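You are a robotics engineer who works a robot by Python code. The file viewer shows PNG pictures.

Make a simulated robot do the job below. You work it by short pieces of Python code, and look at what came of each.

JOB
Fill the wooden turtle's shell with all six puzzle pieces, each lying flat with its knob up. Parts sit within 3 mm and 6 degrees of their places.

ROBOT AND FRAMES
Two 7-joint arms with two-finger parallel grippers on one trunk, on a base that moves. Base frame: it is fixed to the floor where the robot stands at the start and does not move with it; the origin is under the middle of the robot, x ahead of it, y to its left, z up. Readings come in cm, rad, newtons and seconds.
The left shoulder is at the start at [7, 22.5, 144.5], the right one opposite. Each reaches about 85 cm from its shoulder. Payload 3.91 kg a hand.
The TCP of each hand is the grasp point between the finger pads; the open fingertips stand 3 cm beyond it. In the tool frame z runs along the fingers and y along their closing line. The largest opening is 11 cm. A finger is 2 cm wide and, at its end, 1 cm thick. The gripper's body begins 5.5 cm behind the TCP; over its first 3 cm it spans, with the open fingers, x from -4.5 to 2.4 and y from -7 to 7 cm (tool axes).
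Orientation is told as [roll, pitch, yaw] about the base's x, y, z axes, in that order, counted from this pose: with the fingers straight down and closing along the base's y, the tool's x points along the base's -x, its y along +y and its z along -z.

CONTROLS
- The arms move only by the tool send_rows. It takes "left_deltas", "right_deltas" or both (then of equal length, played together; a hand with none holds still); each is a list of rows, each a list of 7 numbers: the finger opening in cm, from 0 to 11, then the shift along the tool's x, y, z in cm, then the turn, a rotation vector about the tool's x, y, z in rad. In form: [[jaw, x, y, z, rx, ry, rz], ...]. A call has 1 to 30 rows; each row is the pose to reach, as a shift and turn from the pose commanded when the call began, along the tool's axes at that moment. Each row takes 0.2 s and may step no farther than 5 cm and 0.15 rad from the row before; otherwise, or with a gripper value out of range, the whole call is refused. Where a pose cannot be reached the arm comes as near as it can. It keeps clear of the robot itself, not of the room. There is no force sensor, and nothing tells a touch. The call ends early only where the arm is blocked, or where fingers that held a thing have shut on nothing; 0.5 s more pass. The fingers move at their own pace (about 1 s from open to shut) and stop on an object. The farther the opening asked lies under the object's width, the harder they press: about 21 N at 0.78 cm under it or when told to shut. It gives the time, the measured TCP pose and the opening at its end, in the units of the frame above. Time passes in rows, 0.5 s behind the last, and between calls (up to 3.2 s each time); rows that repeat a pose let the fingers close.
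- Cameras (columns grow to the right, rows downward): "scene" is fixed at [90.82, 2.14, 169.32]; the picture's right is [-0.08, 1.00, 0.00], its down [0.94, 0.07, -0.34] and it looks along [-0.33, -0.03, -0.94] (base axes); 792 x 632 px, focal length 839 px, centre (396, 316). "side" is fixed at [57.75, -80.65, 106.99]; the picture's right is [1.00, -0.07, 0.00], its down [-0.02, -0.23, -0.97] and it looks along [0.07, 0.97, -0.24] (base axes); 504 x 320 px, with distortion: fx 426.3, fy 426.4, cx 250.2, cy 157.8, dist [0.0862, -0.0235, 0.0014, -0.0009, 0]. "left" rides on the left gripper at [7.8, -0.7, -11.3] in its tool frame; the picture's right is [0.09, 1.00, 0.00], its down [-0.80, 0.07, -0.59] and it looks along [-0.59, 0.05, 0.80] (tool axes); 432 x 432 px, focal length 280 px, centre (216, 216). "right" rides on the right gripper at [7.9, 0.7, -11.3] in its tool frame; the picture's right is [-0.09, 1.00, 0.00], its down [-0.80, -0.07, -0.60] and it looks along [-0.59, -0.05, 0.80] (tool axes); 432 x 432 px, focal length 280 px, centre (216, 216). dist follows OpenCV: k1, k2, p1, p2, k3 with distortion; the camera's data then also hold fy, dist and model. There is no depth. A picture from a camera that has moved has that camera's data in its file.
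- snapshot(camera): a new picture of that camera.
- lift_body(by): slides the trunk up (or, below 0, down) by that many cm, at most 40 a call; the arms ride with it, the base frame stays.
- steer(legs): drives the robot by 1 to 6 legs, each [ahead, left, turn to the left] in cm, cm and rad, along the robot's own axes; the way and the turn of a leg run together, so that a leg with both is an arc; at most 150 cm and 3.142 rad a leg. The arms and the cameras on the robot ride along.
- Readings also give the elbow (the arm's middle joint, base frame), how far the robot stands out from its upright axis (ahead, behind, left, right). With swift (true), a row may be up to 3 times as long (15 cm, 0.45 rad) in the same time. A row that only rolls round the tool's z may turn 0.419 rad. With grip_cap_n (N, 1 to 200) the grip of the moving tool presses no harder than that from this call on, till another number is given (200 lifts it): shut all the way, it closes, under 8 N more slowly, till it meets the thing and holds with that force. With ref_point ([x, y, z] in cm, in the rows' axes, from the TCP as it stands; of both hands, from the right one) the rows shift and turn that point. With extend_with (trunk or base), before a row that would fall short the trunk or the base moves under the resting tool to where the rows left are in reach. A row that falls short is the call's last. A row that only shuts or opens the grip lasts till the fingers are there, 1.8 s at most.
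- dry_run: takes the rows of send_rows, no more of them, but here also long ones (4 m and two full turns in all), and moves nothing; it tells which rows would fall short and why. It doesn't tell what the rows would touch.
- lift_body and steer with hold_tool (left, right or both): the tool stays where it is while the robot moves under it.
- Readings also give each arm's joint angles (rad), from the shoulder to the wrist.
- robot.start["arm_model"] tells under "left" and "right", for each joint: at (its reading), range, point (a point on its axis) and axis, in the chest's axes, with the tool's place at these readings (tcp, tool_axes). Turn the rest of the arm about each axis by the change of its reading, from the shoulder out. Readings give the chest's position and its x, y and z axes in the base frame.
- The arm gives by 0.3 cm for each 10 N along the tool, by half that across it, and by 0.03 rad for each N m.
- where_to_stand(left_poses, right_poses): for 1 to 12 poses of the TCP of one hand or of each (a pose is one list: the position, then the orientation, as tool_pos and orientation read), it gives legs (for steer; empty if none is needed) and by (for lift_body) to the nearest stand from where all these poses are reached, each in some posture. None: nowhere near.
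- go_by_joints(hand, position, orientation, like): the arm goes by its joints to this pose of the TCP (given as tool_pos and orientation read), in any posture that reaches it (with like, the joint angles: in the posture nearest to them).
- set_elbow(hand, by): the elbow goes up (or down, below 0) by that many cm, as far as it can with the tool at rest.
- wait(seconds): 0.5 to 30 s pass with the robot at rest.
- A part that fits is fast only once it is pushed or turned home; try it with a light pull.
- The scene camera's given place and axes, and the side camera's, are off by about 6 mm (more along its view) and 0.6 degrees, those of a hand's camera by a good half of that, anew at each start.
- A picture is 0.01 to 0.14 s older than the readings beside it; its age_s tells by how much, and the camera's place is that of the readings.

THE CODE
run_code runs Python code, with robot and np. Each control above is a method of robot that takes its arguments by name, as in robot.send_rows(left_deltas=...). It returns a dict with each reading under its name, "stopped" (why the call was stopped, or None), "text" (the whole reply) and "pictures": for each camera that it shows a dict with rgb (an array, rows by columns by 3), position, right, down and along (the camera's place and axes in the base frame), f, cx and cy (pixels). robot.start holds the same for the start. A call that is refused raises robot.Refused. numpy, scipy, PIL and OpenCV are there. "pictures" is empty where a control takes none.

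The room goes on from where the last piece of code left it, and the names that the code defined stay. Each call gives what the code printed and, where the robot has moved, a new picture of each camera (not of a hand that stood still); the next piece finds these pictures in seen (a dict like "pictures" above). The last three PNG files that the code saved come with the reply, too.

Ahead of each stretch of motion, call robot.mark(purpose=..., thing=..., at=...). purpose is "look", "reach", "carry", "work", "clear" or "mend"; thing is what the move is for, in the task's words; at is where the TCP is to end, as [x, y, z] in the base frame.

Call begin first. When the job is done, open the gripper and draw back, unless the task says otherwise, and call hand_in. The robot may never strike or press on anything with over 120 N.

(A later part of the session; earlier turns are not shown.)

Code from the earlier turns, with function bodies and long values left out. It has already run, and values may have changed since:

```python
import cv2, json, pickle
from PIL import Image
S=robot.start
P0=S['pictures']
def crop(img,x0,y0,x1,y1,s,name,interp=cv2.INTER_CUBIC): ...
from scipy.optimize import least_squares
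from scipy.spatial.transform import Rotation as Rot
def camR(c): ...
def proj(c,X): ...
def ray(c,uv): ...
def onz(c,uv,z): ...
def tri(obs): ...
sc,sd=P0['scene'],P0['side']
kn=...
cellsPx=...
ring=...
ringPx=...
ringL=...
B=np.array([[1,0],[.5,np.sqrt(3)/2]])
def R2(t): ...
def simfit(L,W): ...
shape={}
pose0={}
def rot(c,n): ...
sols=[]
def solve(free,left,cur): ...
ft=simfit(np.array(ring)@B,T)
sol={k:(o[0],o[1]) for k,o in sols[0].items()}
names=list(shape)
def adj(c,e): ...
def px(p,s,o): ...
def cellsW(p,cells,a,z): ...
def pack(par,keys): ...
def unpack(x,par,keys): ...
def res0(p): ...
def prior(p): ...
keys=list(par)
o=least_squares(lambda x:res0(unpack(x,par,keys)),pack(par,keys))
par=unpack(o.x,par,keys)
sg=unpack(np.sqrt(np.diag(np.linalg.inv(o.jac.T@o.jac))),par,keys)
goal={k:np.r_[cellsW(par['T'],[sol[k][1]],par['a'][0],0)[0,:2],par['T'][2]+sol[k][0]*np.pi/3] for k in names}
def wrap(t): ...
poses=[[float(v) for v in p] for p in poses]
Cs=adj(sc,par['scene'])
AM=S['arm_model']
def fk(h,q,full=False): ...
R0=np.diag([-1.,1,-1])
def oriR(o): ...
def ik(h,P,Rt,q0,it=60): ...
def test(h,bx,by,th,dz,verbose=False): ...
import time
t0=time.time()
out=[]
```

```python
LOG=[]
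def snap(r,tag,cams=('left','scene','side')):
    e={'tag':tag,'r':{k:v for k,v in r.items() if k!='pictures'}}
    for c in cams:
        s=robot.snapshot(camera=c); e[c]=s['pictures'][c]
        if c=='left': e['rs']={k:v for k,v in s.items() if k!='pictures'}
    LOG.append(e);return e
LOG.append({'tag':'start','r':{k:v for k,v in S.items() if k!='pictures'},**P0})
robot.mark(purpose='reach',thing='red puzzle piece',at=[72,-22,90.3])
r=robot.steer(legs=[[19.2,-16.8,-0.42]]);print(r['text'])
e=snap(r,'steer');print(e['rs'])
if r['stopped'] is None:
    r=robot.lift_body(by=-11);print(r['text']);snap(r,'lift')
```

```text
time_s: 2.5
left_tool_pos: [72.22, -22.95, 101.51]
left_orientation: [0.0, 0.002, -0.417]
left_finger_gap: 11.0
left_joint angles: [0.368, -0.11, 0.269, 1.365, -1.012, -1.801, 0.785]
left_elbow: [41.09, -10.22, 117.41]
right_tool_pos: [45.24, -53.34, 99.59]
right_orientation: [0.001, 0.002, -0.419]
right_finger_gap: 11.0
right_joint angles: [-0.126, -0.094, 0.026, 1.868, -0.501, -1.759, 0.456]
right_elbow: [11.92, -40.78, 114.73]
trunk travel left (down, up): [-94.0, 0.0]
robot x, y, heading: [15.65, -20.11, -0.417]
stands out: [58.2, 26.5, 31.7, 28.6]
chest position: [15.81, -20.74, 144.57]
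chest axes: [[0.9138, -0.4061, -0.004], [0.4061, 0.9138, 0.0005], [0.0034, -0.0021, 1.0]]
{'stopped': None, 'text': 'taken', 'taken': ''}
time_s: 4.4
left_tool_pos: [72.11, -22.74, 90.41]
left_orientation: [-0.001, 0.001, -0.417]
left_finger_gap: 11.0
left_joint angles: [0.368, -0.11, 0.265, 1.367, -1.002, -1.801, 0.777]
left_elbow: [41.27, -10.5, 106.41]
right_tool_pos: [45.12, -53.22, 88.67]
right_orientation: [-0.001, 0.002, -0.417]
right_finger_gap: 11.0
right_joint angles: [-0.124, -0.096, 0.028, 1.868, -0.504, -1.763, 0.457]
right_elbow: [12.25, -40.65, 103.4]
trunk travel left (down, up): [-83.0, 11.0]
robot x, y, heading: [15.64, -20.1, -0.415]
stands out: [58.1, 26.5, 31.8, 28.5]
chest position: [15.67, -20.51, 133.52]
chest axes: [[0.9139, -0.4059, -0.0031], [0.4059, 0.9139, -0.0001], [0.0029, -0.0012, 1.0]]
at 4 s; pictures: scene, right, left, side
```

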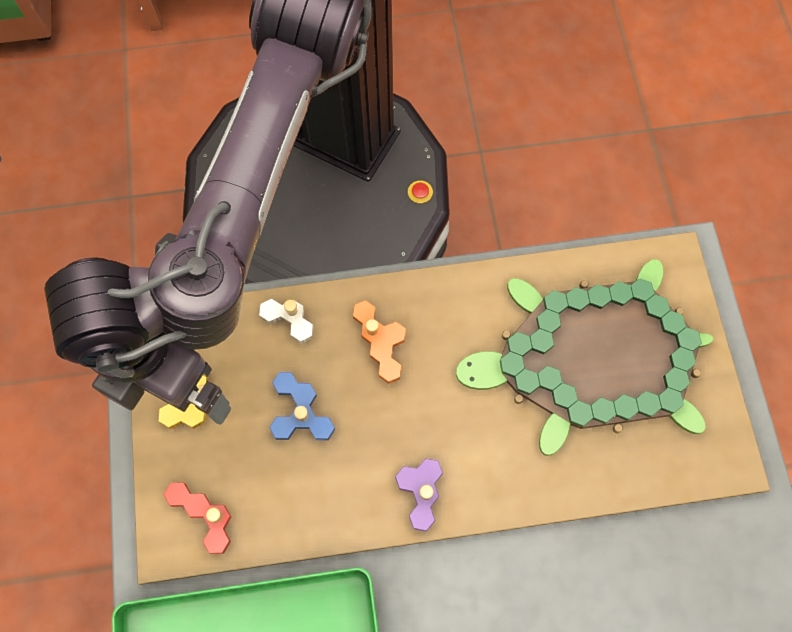

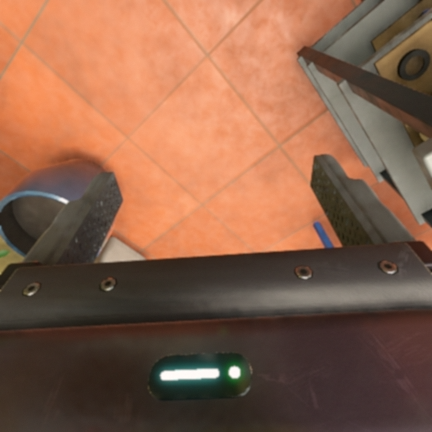

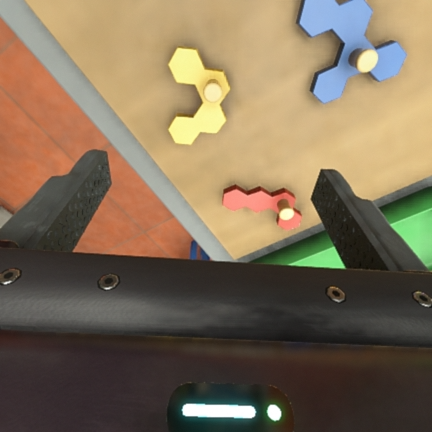

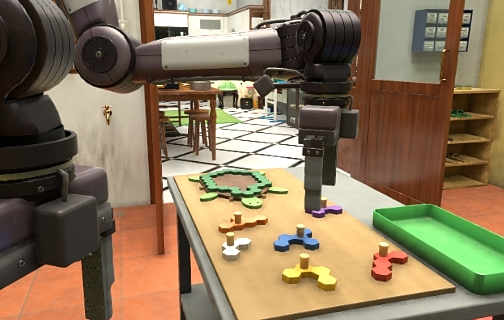

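```python
from scipy.ndimage import map_coordinates, gaussian_filter1d
NB=[(1,0),(0,1),(-1,1),(-1,0),(0,-1),(1,-1)]
def outline(cells,fr=(-.28,0,.28)):
    P=[];N=[]
    for c in cells:
        for i,d in enumerate(NB):
            if (c[0]+d[0],c[1]+d[1]) in cells: continue
            n=np.array(d)@B;t=np.array([-n[1],n[0]])
            for f in fr: P.append(np.array(c)@B+.5*n+t*f/np.sqrt(3));N.append(n)
    return np.array(P),np.array(N)
shape['T']=ring
OL={k:outline(v) for k,v in shape.items()}
OLd={k:outline(v,(-.5,.5)) for k,v in shape.items()}
par.update(c=np.array([.04]),cr=np.array([.0]),th=np.array([1.0]),rk=np.array([.72]))
ang=np.linspace(0,2*np.pi,20,endpoint=False);CIR=np.c_[np.cos(ang),np.sin(ang)]
def local(p,k,kind,ol=None):
    if kind=='knob': return np.c_[CIR*p['rk'][0],np.full(len(CIR),p['hk'][0])],np.c_[CIR,np.zeros(len(CIR))]
    P,N=(ol or OL)[k];c=p['cr' if k=='T' else 'c'][0]
    return np.c_[P*p['a'][0]-N*c,np.full(len(P),0 if kind=='top' else -p['th'][0])],np.c_[N,np.zeros(len(N))]
def frame(p,key):
    v=p[key];z=p['zr'][0] if key[0]=='T' else p['zp'][0]
    if len(v)>3: z=v[3]
    c,s=np.cos(v[2]),np.sin(v[2]);R=np.array([[c,-s,0],[s,c,0],[0,0,1]])
    if len(v)>4: R=cv2.Rodrigues(np.array([v[4],v[5],0.]))[0]@R
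    return R,np.array([v[0],v[1],z])
def world(p,key,kind,ol=None):
    X,N=local(p,key.split('_')[0],kind,ol);R,t=frame(p,key);return X@R.T+t,N@R.T
def cam(p,i,cn):
    c=adj(LOG[i][cn],p[cn])
    return adj(c,p['n%d'%i]) if cn=='left' and 'n%d'%i in p else c
def gripmask(img):
    f=cv2.GaussianBlur(img,(0,0),1).astype(int)
    m=((f.max(2)<118)&(f.max(2)-f.min(2)<28)).astype(np.uint8)
    m=cv2.morphologyEx(m,cv2.MORPH_OPEN,np.ones((7,7),np.uint8));m=cv2.morphologyEx(m,cv2.MORPH_CLOSE,np.ones((9,9),np.uint8))
    m=cv2.dilate(m,np.ones((9,9),np.uint8))
    if img.shape[0]==432: cv2.fillPoly(m,[np.array([[0,242],[432,268],[432,432],[0,432]])],1)
    return m
def solidmask(p,c,key,m,body):
    X,_=world(p,key,'knob');R,t=frame(p,key)
    X=t+(X-t)+(world(p,key,'knob')[1])*.12
    h=proj(c,np.r_[X,X-R[:,2]*p['hk'][0]])
    if np.abs(h).max()>3000: return
    cv2.fillConvexPoly(m,cv2.convexHull(h.astype(np.int32)),1)
    if body:
        a=p['a'][0];t6=np.arange(6)*np.pi/3+np.pi/6;H=np.c_[np.cos(t6),np.sin(t6)]*(a+.15)/np.sqrt(3)
        for cc in shape[key.split('_')[0]]:
            V=np.array(cc)@B*a+H;V=np.r_[np.c_[V,np.zeros(6)],np.c_[V,np.full(6,-p['th'][0])]]@R.T+t
            cv2.fillConvexPoly(m,cv2.convexHull(np.clip(proj(c,V),-3000,3000).astype(np.int32)),1)
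def measure(p,i,cn,key,kind,w=3.,occ=(),thr=9):
    c=cam(p,i,cn);img=c['rgb'];X,N=world(p,key,kind)
    if (((X-c['position'])@c['along'])<3).any(): return None
    if 'm'+cn not in LOG[i]: LOG[i]['m'+cn]=gripmask(img)
    m=LOG[i]['m'+cn].copy()
    if kind!='knob' and key[0]!='T': solidmask(p,c,key,m,False)
    for o in occ:
        if o!=key: solidmask(p,c,o,m,True)
    U=proj(c,X);Tt=proj(c,X+np.cross(frame(p,key)[0][:,2],N)*.01)-U;Tt/=np.linalg.norm(Tt,axis=1)[:,None]
    n=np.c_[Tt[:,1],-Tt[:,0]];n*=np.sign(((proj(c,X+N*.01)-U)*n).sum(1))[:,None]
    H,W=img.shape[:2];ok=(U[:,0]>5)&(U[:,0]<W-5)&(U[:,1]>5)&(U[:,1]<H-5)
    ok&=m[np.clip(U[:,1].astype(int),0,H-1),np.clip(U[:,0].astype(int),0,W-1)]==0
    if kind=='bot': ok&=((U-proj(c,X+[0,0,p['th'][0]]))*n).sum(1)>4
    idx=np.where(ok)[0]
    if len(idx)==0: return None
    s=np.arange(-2*w-1,2*w+1.01,.25);Q=U[idx,None]+n[idx,None]*s[None,:,None]-.5
    pr=np.stack([map_coordinates(img[...,ch].astype(float),[Q[...,1],Q[...,0]],order=1,mode='nearest') for ch in range(3)],-1)
    g=np.linalg.norm(gaussian_filter1d(pr,2.5,axis=1,order=1),axis=2)*4
    pk=np.zeros_like(g);pk[:,1:-1]=g[:,1:-1]*((g[:,1:-1]>=g[:,:-2])&(g[:,1:-1]>g[:,2:])&(g[:,1:-1]>thr))
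    j=(np.sqrt(pk)*np.exp(-s**2/(2*w*w))).argmax(1);ar=np.arange(len(j));good=pk[ar,j]>0
    j=np.clip(j,1,len(s)-2);a,b,d=g[ar,j-1],g[ar,j],g[ar,j+1];off=s[j]+.25*.5*(a-d)/(a-2*b+d-1e-9)
    if good.sum()<3: return None
    return dict(i=i,cn=cn,key=key,kind=kind,idx=idx[good],n=n[idx][good],uv=(U[idx]+n[idx]*off[:,None])[good])
def eres(p,obs):
    Cc={};Wc={};r=[]
    for o in obs:
        a=(o['i'],o['cn']);b=(o['key'],o['kind'])
        if a not in Cc: Cc[a]=cam(p,*a)
        if b not in Wc: Wc[b]=world(p,*b)[0]
        r.append(((proj(Cc[a],Wc[b][o['idx']])-o['uv'])*o['n']).sum(1))
    return r
def rob(x,s=.5): return np.sign(x)*np.sqrt(2*np.log1p((x/s)**2/2))
def BA(p,views,keys,ws=(3,2,1.2),extra=None,pr=True):
    for w in ws:
        obs=[measure(p,i,cn,key,kind,w if cn=='left' else min(w,1.5),occ) for i,cn,ks,occ in views for key in ks for kind in (('top',) if key[0]=='T' else ('top','knob','bot'))]
        obs=[o for o in obs if o]
        def f(x):
            q=unpack(x,p,keys);r=[rob(np.concatenate(eres(q,obs))),prior(q)]
            r+=[q[k]/np.r_[[.04]*3,[.0012]*3] for k in keys if k[0]=='n']
            if extra: r.append(extra(q))
            return np.concatenate(r)
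        o=least_squares(f,pack(p,keys),x_scale='jac',max_nfev=15);p=unpack(o.x,p,keys)
    sg=unpack(np.sqrt(np.diag(np.linalg.pinv(o.jac.T@o.jac))),p,keys)
    if pr:
        for k in keys: print(k,p[k],'+-',sg[k]) if k[0]!='n' else print(k,p[k])
    rr=np.concatenate(eres(p,obs));print('n',len(rr),'med',np.median(np.abs(rr)).round(3),'out',(np.abs(rr)>1).mean().round(3))
    return p,obs
def show(p,i,cn,keys,name,box=None,s=3,obs=None):
    c=cam(p,i,cn);img=c['rgb'];x0,y0,x1,y1=box or (0,0,img.shape[1],280 if cn=='left' else img.shape[0])
    im=cv2.resize(np.ascontiguousarray(img[y0:y1,x0:x1]),None,fx=s,fy=s,interpolation=cv2.INTER_CUBIC)
    f=lambda U:np.clip(((U-[x0,y0])*s-.5)*16,-1e6,1e6).astype(np.int32)
    for key in keys:
        X=world(p,key,'top',OLd)[0]
        if (((X-c['position'])@c['along'])<2).any(): continue
        cv2.polylines(im,list(f(proj(c,X)).reshape(-1,2,2)),False,(255,0,255) if key[0]=='T' else (0,0,0),1,cv2.LINE_AA,4)
        if key[0]!='T': cv2.polylines(im,[f(proj(c,world(p,key,'knob')[0]))],True,(0,0,255),1,cv2.LINE_AA,4)
    for o in obs or []:
        if o['i']==i and o['cn']==cn:
            for u in f(o['uv']): cv2.circle(im,tuple(int(v) for v in u),28,(0,255,255),-1,cv2.LINE_AA,4)
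    Image.fromarray(im).save(name)
show(par,1,'left',names,'a.png');show(par,2,'left',names,'b.png')
```

```text
at 4 s; pictures: a.png, b.png
```

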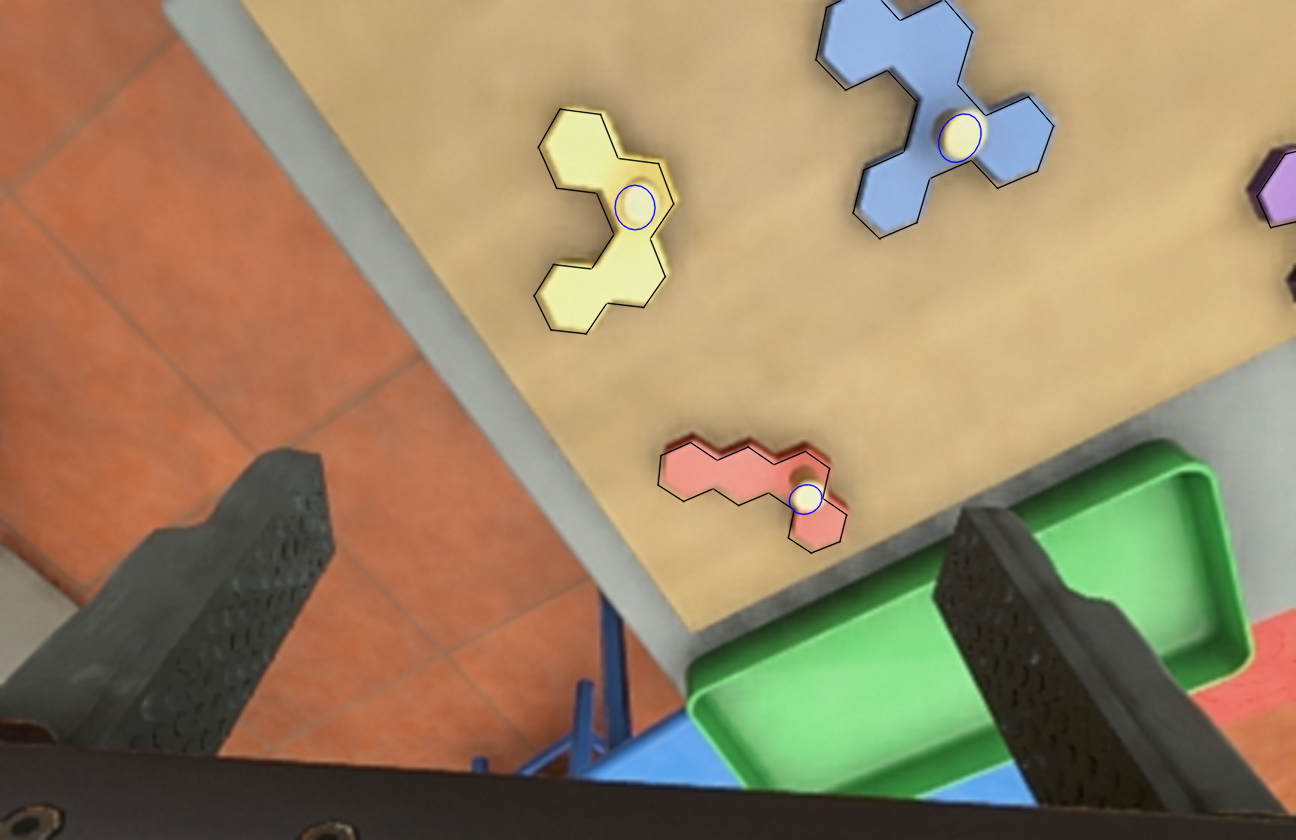

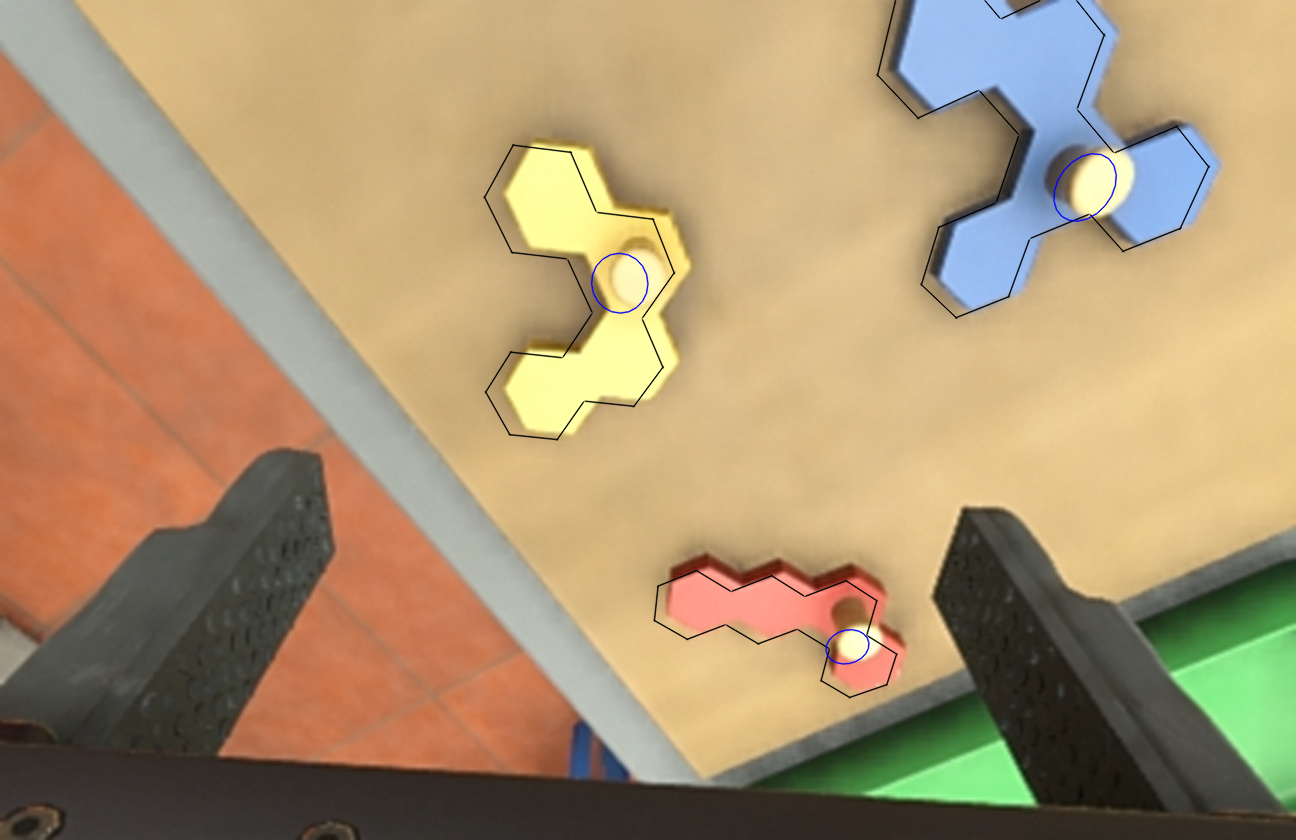

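```python
def tool(r): return np.array(r['left_tool_pos']),oriR(r['left_orientation'])
for e in LOG:
    P,R=tool(e['r']);c=e['left'];print(e['tag'],R.T@(c['position']-P),(camR(c)@R).ravel(),c['age_s'])
    p_,R_=fk('left',e['r']['left_joint angles']);A=np.array(e['r']['chest axes']).T
    print('   fk',A@p_+e['r']['chest position']-P)
print(seen['left']['position'],LOG[2]['left']['position'])
for i in range(3): par['n%d'%i]=np.zeros(6)
views=[(0,'scene',names+['T'],()),(0,'side',names,()),(0,'left',['T','orange'],()),(1,'left',['yellow','blue','red'],()),(2,'left',['yellow','blue','red'],())]
par['n2']=np.array([-.4,.15,0,0,0,0])
import inspect
NS=np.r_[[.1]*3,[.002]*3]
def BA(p,views,keys,ws=(3,2,1.2),extra=None,pr=True):
    for w in ws:
        obs=[measure(p,i,cn,key,kind,w if cn=='left' else min(w,1.2),occ) for i,cn,ks,occ in views for key in ks for kind in (('top',) if key[0]=='T' else (('top','bot') if cn=='side' else ('top','knob','bot')))]
        obs=[o for o in obs if o]
        def f(x):
            q=unpack(x,p,keys);r=[rob(np.concatenate(eres(q,obs))),prior(q)]
            r+=[q[k]/NS for k in keys if k[0]=='n']
            if extra: r.append(extra(q))
            return np.concatenate(r)
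        o=least_squares(f,pack(p,keys),x_scale='jac',max_nfev=15);p=unpack(o.x,p,keys)
    sg=unpack(np.sqrt(np.diag(np.linalg.pinv(o.jac.T@o.jac))),p,keys)
    if pr:
        for k in keys: print(k,p[k],'+-',sg[k]) if k[0]!='n' else print(k,p[k])
    rr=np.concatenate(eres(p,obs));print('n',len(rr),'med',np.median(np.abs(rr)).round(3),'out',(np.abs(rr)>1).mean().round(3))
    return p,obs
t0=time.time()
p1,obs=BA(par,views,['scene','side','left','a','zp','hk','zr','c','cr','th','rk','T']+names+['n0','n1','n2'],ws=(2,1.5,1))
print(time.time()-t0)
show(p1,2,'left',names,'a.png',obs=obs);show(p1,0,'left',['T','orange'],'b.png',box=(0,60,340,240),s=4,obs=obs);show(p1,0,'side',names+['T'],'c.png',box=(180,160,420,300),s=5,obs=obs)
```

```text
start [  7.868  -0.736 -11.459] [ 0.089  0.996  0.002 -0.802  0.073 -0.593 -0.591  0.052  0.805] 0.02
   fk [-0.369 -0.008  0.282]
steer [  8.004  -0.55  -11.134] [ 0.087  0.996 -0.    -0.801  0.069 -0.594 -0.592  0.052  0.804] 0.02
   fk [-0.309  0.255  0.172]
lift [  7.906  -0.435 -11.272] [ 0.085  0.996 -0.002 -0.801  0.067 -0.594 -0.592  0.052  0.804] 0.017
   fk [-0.285  0.162  0.338]
[ 64.72 -19.93 101.69] [ 64.72 -19.93 101.69]
scene [-0.161  0.016 -0.376 -0.006 -0.007 -0.002] +- [0.233 0.264 0.301 0.002 0.002 0.002]
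side [-0.077 -0.359  0.289  0.006 -0.003 -0.002] +- [0.227 0.247 0.259 0.001 0.002 0.001]
left [-0.091  0.029  0.565  0.001  0.006  0.   ] +- [0.177 0.183 0.245 0.002 0.002 0.002]
a [2.591] +- [0.008]
zp [76.49] +- [0.264]
hk [1.958] +- [0.017]
zr [77.217] +- [0.264]
c [0.069] +- [0.003]
cr [0.056] +- [0.003]
th [1.015] +- [0.011]
rk [0.712] +- [0.004]
T [63.553 12.638  1.792] +- [0.218 0.202 0.002]
white [ 58.911 -13.389  -1.537] +- [0.195 0.178 0.006]
orange [60.59  -3.716 -2.654] +- [0.202 0.183 0.003]
yellow [ 69.777 -22.023  -2.527] +- [0.205 0.185 0.003]
blue [ 71.344 -10.703  -3.077] +- [0.211 0.187 0.003]
red [ 83.093 -18.706  -1.98 ] +- [0.229 0.197 0.003]
purple [78.894  3.788  3.037] +- [0.232 0.202 0.006]
n0 [ 0.054 -0.036  0.142  0.     0.002  0.001]
n1 [ 0.047  0.005 -0.02  -0.001  0.001  0.   ]
n2 [-0.119  0.037 -0.084  0.001 -0.001 -0.001]
n 1911 med 0.164 out 0.025
2.7331676483154297
at 4 s; pictures: a.png, b.png, c.png
```

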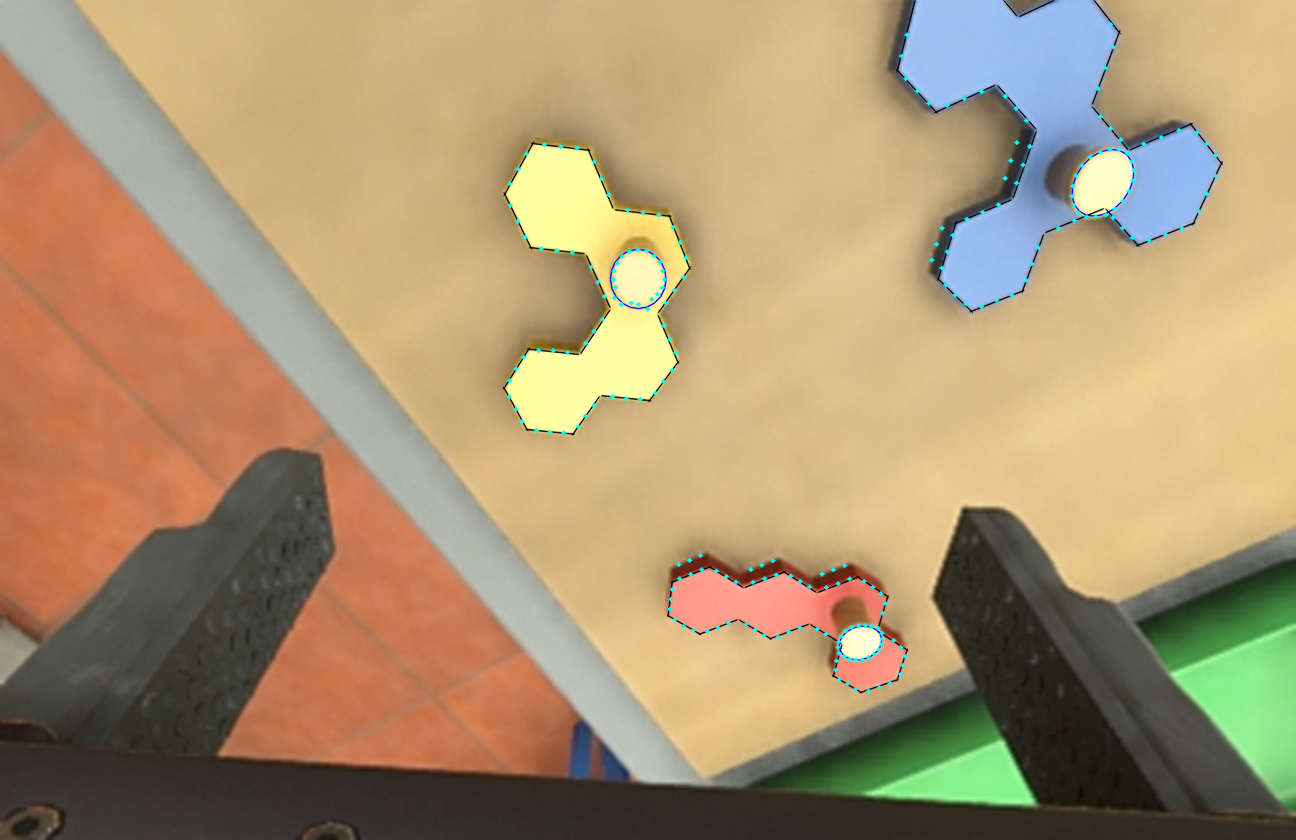

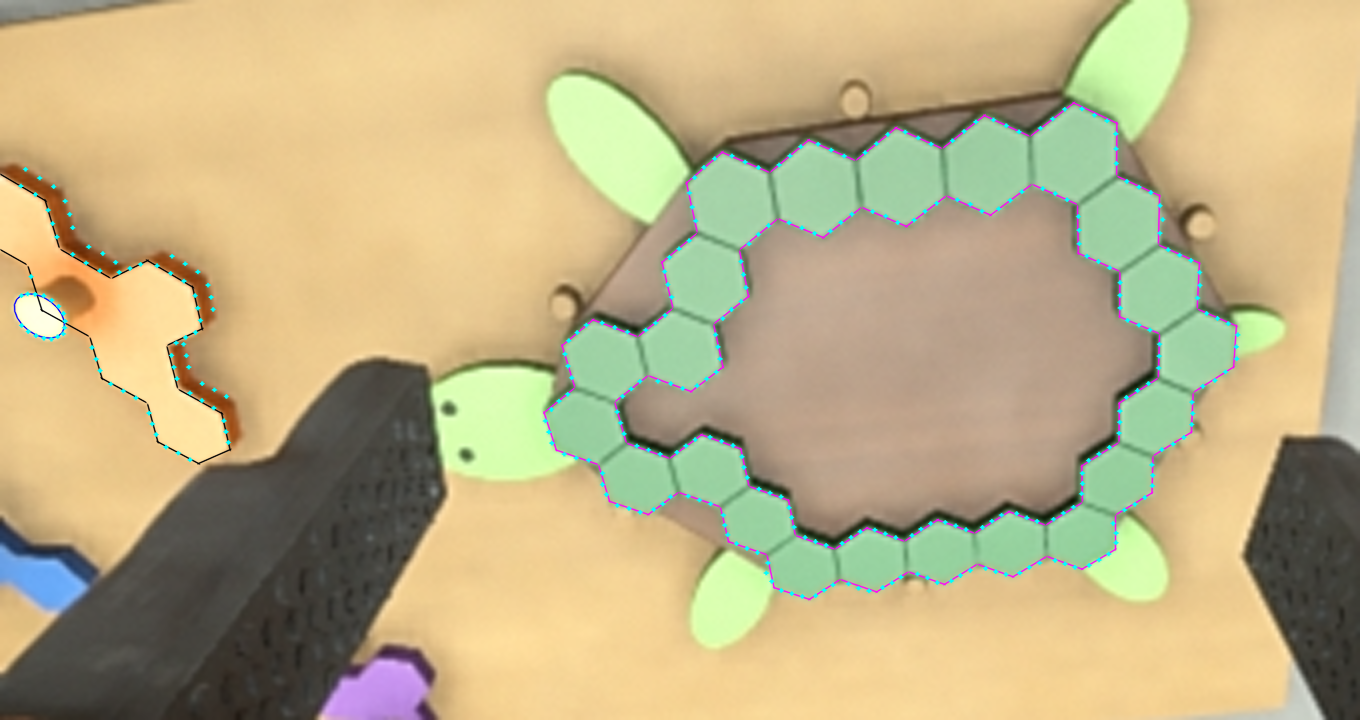

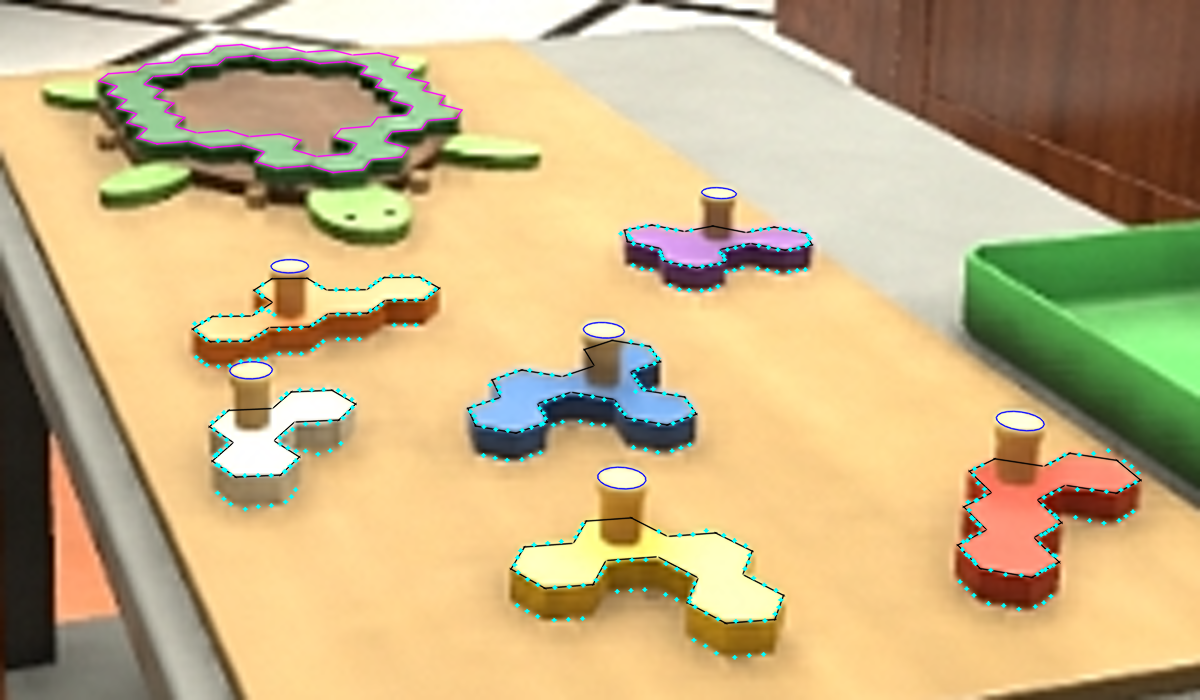

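```python
par=p1
HE=dict(position=np.array([7.87,-.68,-11.3]),right=np.array([.0872,.9962,0]),down=np.array([-.8015,.070,-.594]),along=np.array([-.5916,.0518,.8045]),f=279.6,cx=216.,cy=216.)
tips=np.array([(320,455),(335,550),(964,508),(934,595)])/3
for c in (HE,adj(HE,par['left'])):
    print(onz(c,tips,3.0))
    d=ray(c,tips);ys=np.array([-5.5,-5.5,5.5,5.5]);print(c['position']+d*((ys-c['position'][1])/d[:,1])[:,None])
crop(LOG[2]['left']['rgb'],40,130,400,260,4,'a.png')
P,R=tool(LOG[2]['r']);c=cam(par,2,'side')
pts=np.array([[x,y,3] for x in(-1,1) for y in (-6.5,-5.5,5.5,6.5)])@R.T+P
im=cv2.resize(np.ascontiguousarray(c['rgb'][120:230,280:370]),None,fx=9,fy=9,interpolation=cv2.INTER_CUBIC)
for u in (proj(c,pts)-[280,120])*9: cv2.circle(im,(int(u[0]),int(u[1])),3,(255,0,0),-1)
Image.fromarray(im).save('b.png')
```

```text
[[ 1.165 -6.057  3.   ]
 [-0.811 -6.049  3.   ]
 [ 1.143  5.894  3.   ]
 [-0.813  5.893  3.   ]]
[[ 1.859 -5.5    1.52 ]
 [ 0.077 -5.5    1.538]
 [ 1.546  5.5    2.144]
 [-0.294  5.5    2.145]]
[[ 1.019 -5.851  3.   ]
 [-0.891 -5.836  3.   ]
 [ 1.012  5.733  3.   ]
 [-0.887  5.737  3.   ]]
[[ 1.464 -5.5    2.049]
 [-0.337 -5.5    2.086]
 [ 1.245  5.5    2.502]
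 [-0.579  5.5    2.492]]
at 4 s; pictures: a.png, b.png
```

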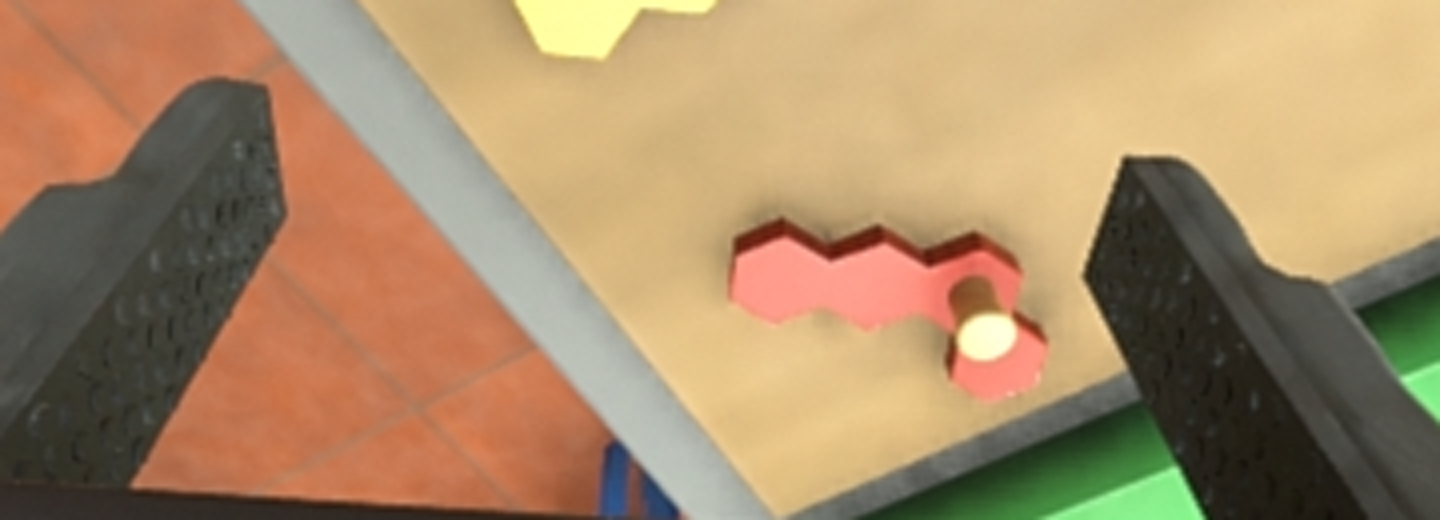

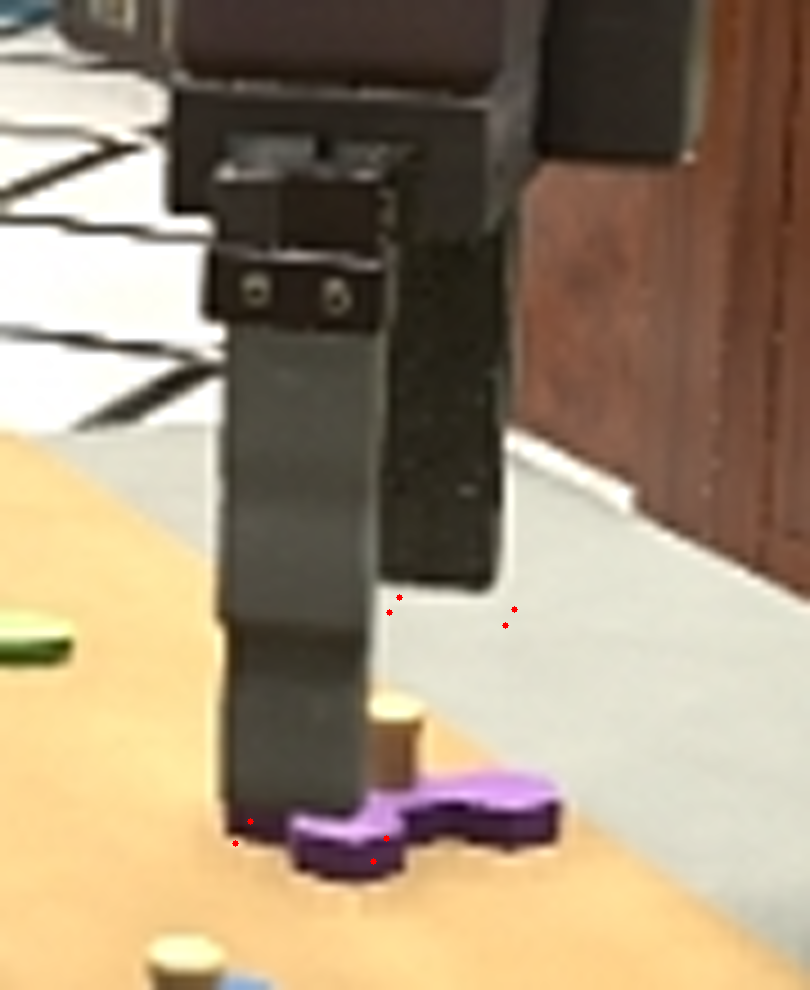

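```python
from scipy.spatial.transform import Slerp
CMD={'P':np.array([72.12,-22.92,90.42]),'R':oriR([0,.001,-.417]),'j':11.}
def mkrows(Ps,Rs,js):
    return [[float(j),*map(float,CMD['R'].T@(P-CMD['P'])),*map(float,Rot.from_matrix(CMD['R'].T@R).as_rotvec())] for P,R,j in zip(Ps,Rs,js)]
def yawof(R): return Rot.from_matrix(R@R0).as_euler('xyz')
def plan(P1,o1,jaw,up=0,down=0,v=3.6,wv=.135,nmin=2,straight=0.,jaw0=None):
    "smooth path: straight rise, bezier arc, coming down onto P1"
    P0_=CMD['P'];P1=np.array(P1,float);o0=yawof(CMD['R']);o1=np.array(o1,float);Z=np.array([0,0,1.])
    A=P0_+Z*straight;u=np.linspace(0,1,400)[:,None]
    if up or down: C=(1-u)**3*A+3*(1-u)**2*u*(A+Z*up)+3*(1-u)*u*u*(P1+Z*down)+u**3*P1;f=(3*u*u-2*u**3)[:,0]
    else: C=A+u*(P1-A);f=u[:,0]
    if straight: C=np.r_[P0_+np.linspace(0,1,40,endpoint=False)[:,None]*Z*straight,C];f=np.r_[np.zeros(40),f]
    cost=np.r_[0,np.cumsum(np.maximum(np.linalg.norm(np.diff(C,axis=0),axis=1)/v,np.diff(f)*np.linalg.norm(o1-o0)/wv)+1e-9)]
    for n in range(nmin,31):
        k=np.arange(1,n+1);w=np.minimum(1,np.minimum(k-.4,n+.6-k)/3.2)
        if w.sum()>=cost[-1]: break
    s=np.cumsum(w)/w.sum()*cost[-1]
    Ps=np.c_[[np.interp(s,cost,C[:,i]) for i in range(3)]].T;fs=np.interp(s,cost,f)
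    j0=CMD['j'] if jaw0 is None else jaw0
    return Ps,[oriR(o0+(o1-o0)*x) for x in fs],[j0 if x==0 else jaw for x in fs]
def run(pl,tag,check=True,**kw):
    rows=mkrows(*pl)
    if check:
        d=robot.dry_run(left_deltas=rows);print('dry:',d['text'][:400])
        if 'short' in d['text'] and 'no row' not in d['text'].lower() and not check=='show': print(d);return None
    r=robot.send_rows(left_deltas=rows,**kw)
    CMD.update(P=np.array(pl[0][-1]),R=pl[1][-1],j=pl[2][-1])
    e=snap(r,tag);e['cmd']=dict(CMD);i=len(LOG)-1;par['n%d'%i]=np.zeros(6)
    Rc=camR(e['left']).T@camR(HE);Pc=e['left']['position']-Rc@HE['position']
    print(i,tag,'t',r['time_s'],'stopped',r['stopped'],'gap',r['left_finger_gap'],'cmd',CMD['P'],yawof(CMD['R']))
    print('  read-cmd',np.array(r['left_tool_pos'])-CMD['P'],np.array(r['left_orientation'])-yawof(CMD['R']),'cam-cmd',Pc-CMD['P'],yawof(Rc)-yawof(CMD['R']))
    print('  q',r['left_joint angles'],'trunk',r['trunk travel left (down, up)'])
    return i
pl=plan([*par['red'][:2],82.4],[0,0,.4],3.4,up=.01,down=3)
print(pl[0]);print(robot.dry_run(left_deltas=mkrows(*pl)))
```

```text
[[ 72.419 -22.805  90.283]
 [ 73.218 -22.498  89.899]
 [ 74.516 -22.     89.246]
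 [ 76.113 -21.386  88.393]
 [ 77.71  -20.773  87.477]
 [ 79.308 -20.159  86.471]
 [ 80.905 -19.546  85.314]
 [ 82.203 -19.048  84.123]
 [ 82.973 -18.752  82.976]
 [ 83.093 -18.706  82.4  ]]
{'stopped': None, 'text': 'every row is in reach', 'every row is in reach': '', 'pictures': {}}
at 4 s; pictures: scene, side
```

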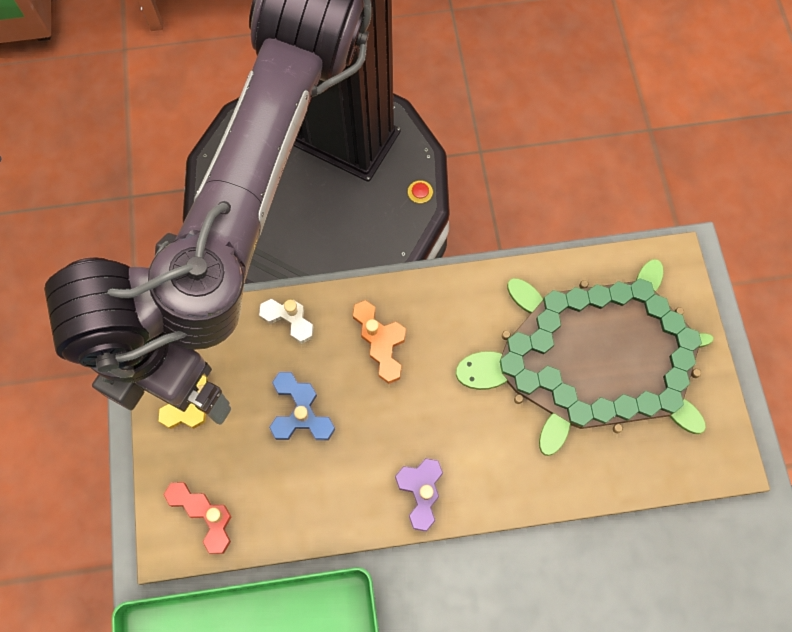

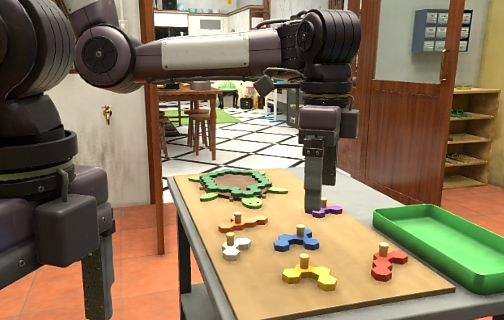

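```python
def run(pl,tag,**kw):
    rows=mkrows(*pl)
    d=robot.dry_run(left_deltas=rows)
    if d['text']!='every row is in reach': raise RuntimeError(d['text'])
    r=robot.send_rows(left_deltas=rows,**kw)
    CMD.update(P=np.array(pl[0][-1]),R=pl[1][-1],j=pl[2][-1])
    e=snap(r,tag);e['cmd']=dict(CMD);i=len(LOG)-1;par['n%d'%i]=np.zeros(6)
    Rc=camR(e['left']).T@camR(HE);Pc=e['left']['position']-Rc@HE['position']
    print(i,tag,'t',r['time_s'],'stopped',r['stopped'],'gap',r['left_finger_gap'],'cmd',CMD['P'],yawof(CMD['R']))
    print('  read-cmd',np.array(r['left_tool_pos'])-CMD['P'],np.array(r['left_orientation'])-yawof(CMD['R']),'cam-cmd',Pc-CMD['P'],yawof(Rc)-yawof(CMD['R']))
    print('  q',r['left_joint angles'],'trunk',r['trunk travel left (down, up)'])
    if r['stopped']: raise RuntimeError(r['text'])
    return i
robot.mark(purpose='reach',thing='red puzzle piece',at=[83.1,-18.7,79.6])
i=run(pl,'red hover')
show(par,i,'left',names,'a.png')
```

```text
3 red hover t 7.2 stopped None gap 3.4 cmd [ 83.093 -18.706  82.4  ] [0.  0.  0.4]
  read-cmd [-0.153  0.176 -0.08 ] [ 0.004  0.005 -0.001] cam-cmd [-0.248  0.274  0.03 ] [0.006 0.003 0.003]
  q [0.651, 0.148, 0.045, 0.703, -0.415, -1.347, 1.098] trunk [-83.0, 11.0]
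at 7 s; pictures: scene, left, side, a.png
```

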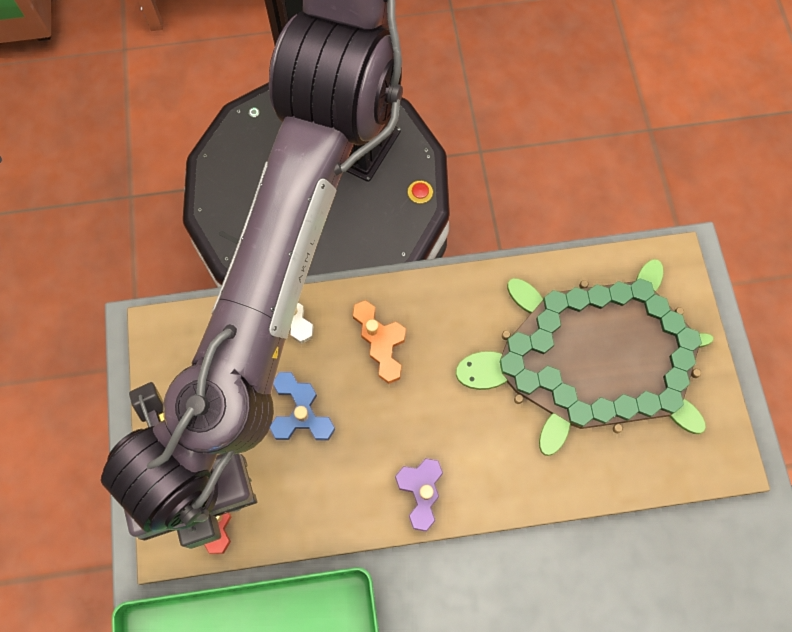

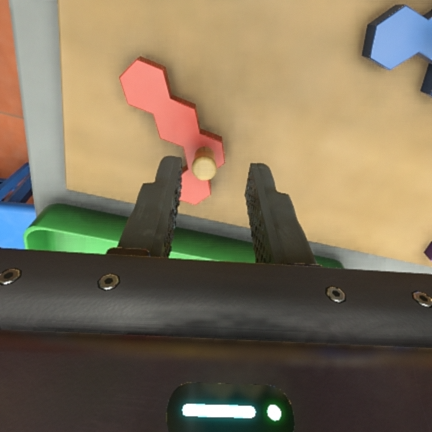

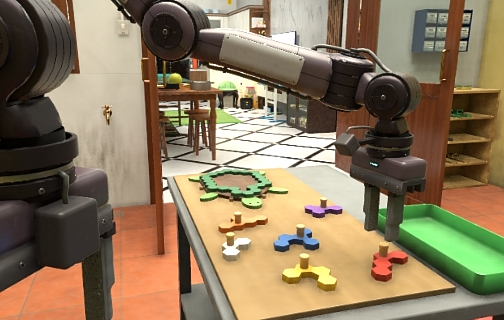

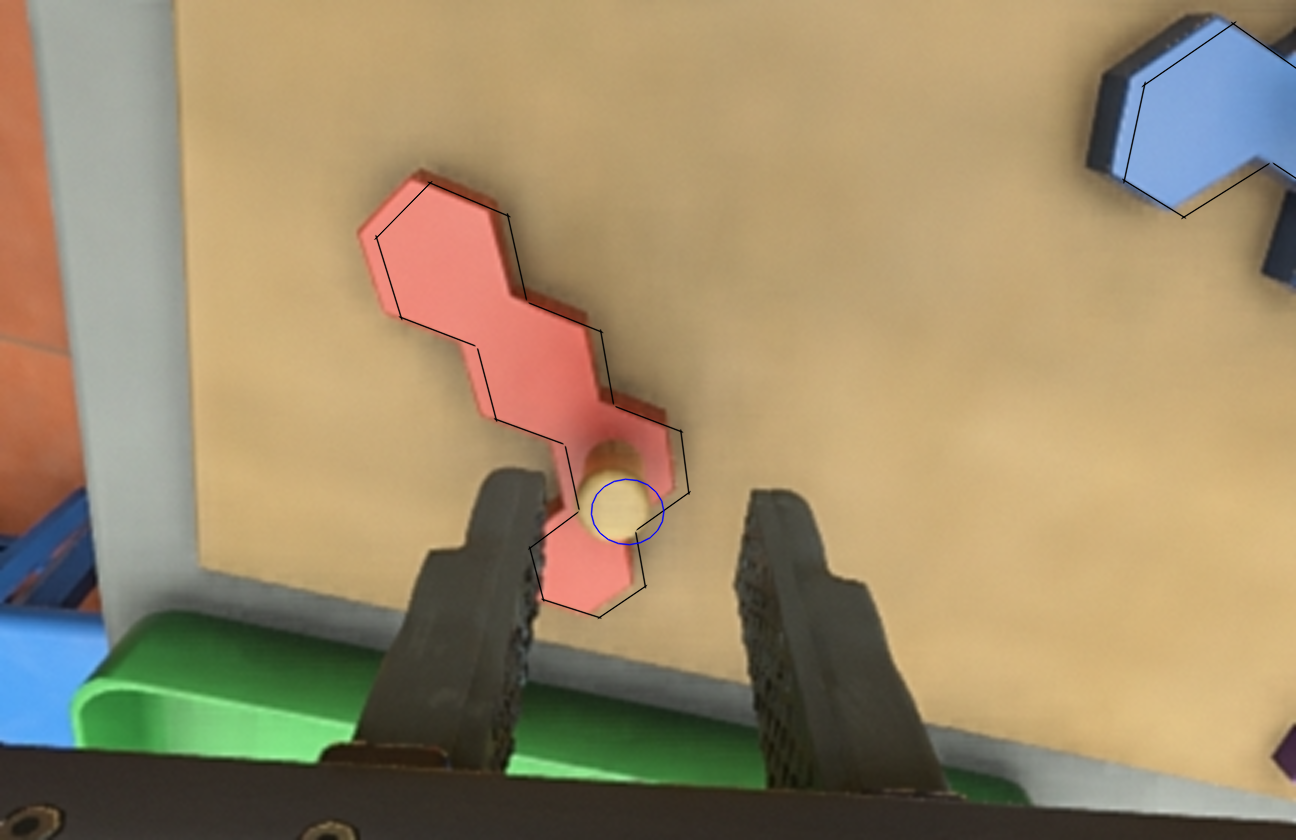

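```python
def coarse(p,i,keys,key=None,R=14,occ=()):
    "grid search of picture shift -> starting value for camera nuisance"
    c=cam(p,i,'left');img=cv2.GaussianBlur(c['rgb'].astype(np.float32),(0,0),1.2)
    gx=cv2.Sobel(img,-1,1,0);gy=cv2.Sobel(img,-1,0,1);m=gripmask(c['rgb'])==0
    X=np.concatenate([world(p,k,'top')[0] for k in keys]);N=np.concatenate([world(p,k,'top')[1] for k in keys])
    ok=((X-c['position'])@c['along'])>3;X=X[ok];N=N[ok]
    U=proj(c,X);Tt=proj(c,X+np.cross([0,0,1],N)*.01)-U;Tt/=np.linalg.norm(Tt,axis=1)[:,None];n=np.c_[Tt[:,1],-Tt[:,0]]
    ok=(U>0).all(1)&(U<[432,260]).all(1);U=U[ok];n=n[ok];best=(-1,0,0)
    for dx in range(-R,R+1):
        for dy in range(-R,R+1):
            u=np.clip((U+[dx,dy]).astype(int),0,431);g=np.linalg.norm(gx[u[:,1],u[:,0]]*n[:,:1]+gy[u[:,1],u[:,0]]*n[:,1:],axis=1)
            s=(np.sqrt(np.minimum(g,150))*m[u[:,1],u[:,0]]).sum()
            if s>best[0]: best=(s,dx,dy)
    d=np.mean((X[ok]-c['position'])@c['along'])/c['f']
    if key is None: p['n%d'%i]=p['n%d'%i]+np.r_[-best[1]*d,-best[2]*d,0,0,0,0]
    else:
        z=X[0,2];u=U.mean(0);p[key]=p[key].copy();p[key][:2]+=(onz(c,u+best[1:],z)-onz(c,u,z))[0,:2]
    return best
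print(coarse(par,3,['red','blue']))
views.append((3,'left',['red','blue'],()))
GK=['scene','side','left','a','zp','hk','zr','c','cr','th','rk','T']+names
par,obs=BA(par,views,GK+['n0','n1','n2','n3'],ws=(2,1.5,1))
tips2=np.array([(545,474),(546,560),(752,492),(735,578)])/3
H=adj(HE,par['left'])
for z in (2,2.5,3):
    a_,b_=onz(H,tips,z),onz(H,tips2,z);print(z,a_[2:,1]-a_[:2,1],b_[2:,1]-b_[:2,1],a_.mean(0),b_.mean(0))
def toolvis(p,i):
    c=cam(p,i,'left');H=adj(HE,p['left']);R=camR(c).T@camR(H);return c['position']-R@H['position'],R
P,R=toolvis(par,3);print(P,yawof(R),'knob top in tool',R.T@(np.r_[par['red'][:2],par['zp']+par['hk']]-P))
def sideview(i,name,z=3,keys=()):
    P,R=toolvis(par,i);c=cam(par,i,'side');g=LOG[i]['r']['left_finger_gap']/2
    pts=np.array([[x,y,z] for x in(-1,1) for y in (-g-1,-g,g,g+1)])@R.T+P
    u0=(proj(c,pts).mean(0)-[40,35]).astype(int)
    show(par,i,'side',keys,name,box=(u0[0],u0[1],u0[0]+80,u0[1]+80),s=12);im=np.array(Image.open(name))
    for u in (proj(c,pts)-u0)*12: cv2.circle(im,(int(u[0]),int(u[1])),3,(0,255,255),-1)
    Image.fromarray(im).save(name)
sideview(3,'b.png',keys=['red']);show(par,3,'left',names,'a.png',box=(100,40,320,260),s=5)
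```

```text
(np.float64(681.8148021971595), -5, -1)
scene [-0.215  0.217 -0.575 -0.007 -0.007 -0.001] +- [0.187 0.226 0.267 0.002 0.002 0.002]
side [ 0.095 -0.239  0.052  0.006 -0.001 -0.001] +- [0.194 0.233 0.221 0.001 0.002 0.001]
left [-0.037  0.167  0.763 -0.     0.004  0.   ] +- [0.127 0.158 0.211 0.002 0.002 0.002]
a [2.597] +- [0.006]
zp [76.337] +- [0.242]
hk [1.962] +- [0.015]
zr [77.058] +- [0.243]
c [0.072] +- [0.002]
cr [0.056] +- [0.003]
th [1.024] +- [0.011]
rk [0.716] +- [0.004]
T [63.833 12.617  1.791] +- [0.14  0.137 0.002]
white [ 59.151 -13.48   -1.538] +- [0.131 0.129 0.006]
orange [60.846 -3.78  -2.655] +- [0.132 0.129 0.003]
yellow [ 70.036 -22.148  -2.528] +- [0.132 0.131 0.003]
blue [ 71.616 -10.798  -3.078] +- [0.132 0.128 0.003]
red [ 83.399 -18.838  -1.982] +- [0.138 0.133 0.003]
purple [79.205  3.727  3.036] +- [0.139 0.134 0.005]
n0 [ 0.042 -0.048  0.15   0.001  0.002  0.002]
n1 [ 0.032  0.02  -0.042 -0.001  0.001  0.   ]
n2 [-0.157  0.048 -0.071  0.001 -0.001 -0.001]
n3 [ 0.075  0.014  0.015 -0.001 -0.002 -0.   ]
n 1998 med 0.169 out 0.024
2 [10.687 10.68 ] [3.441 3.367] [ 0.399 -0.071  2.   ] [ 0.431 -0.064  2.   ]
2.5 [11.105 11.097] [3.575 3.498] [ 0.13  -0.047  2.5  ] [ 0.163 -0.04   2.5  ]
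3 [11.523 11.515] [3.71 3.63] [-0.139 -0.024  3.   ] [-0.105 -0.017  3.   ]
[ 82.844 -18.373  82.431] [0.004 0.002 0.402] knob top in tool [-0.34  -0.664  4.127]
at 7 s; pictures: b.png, a.png
```

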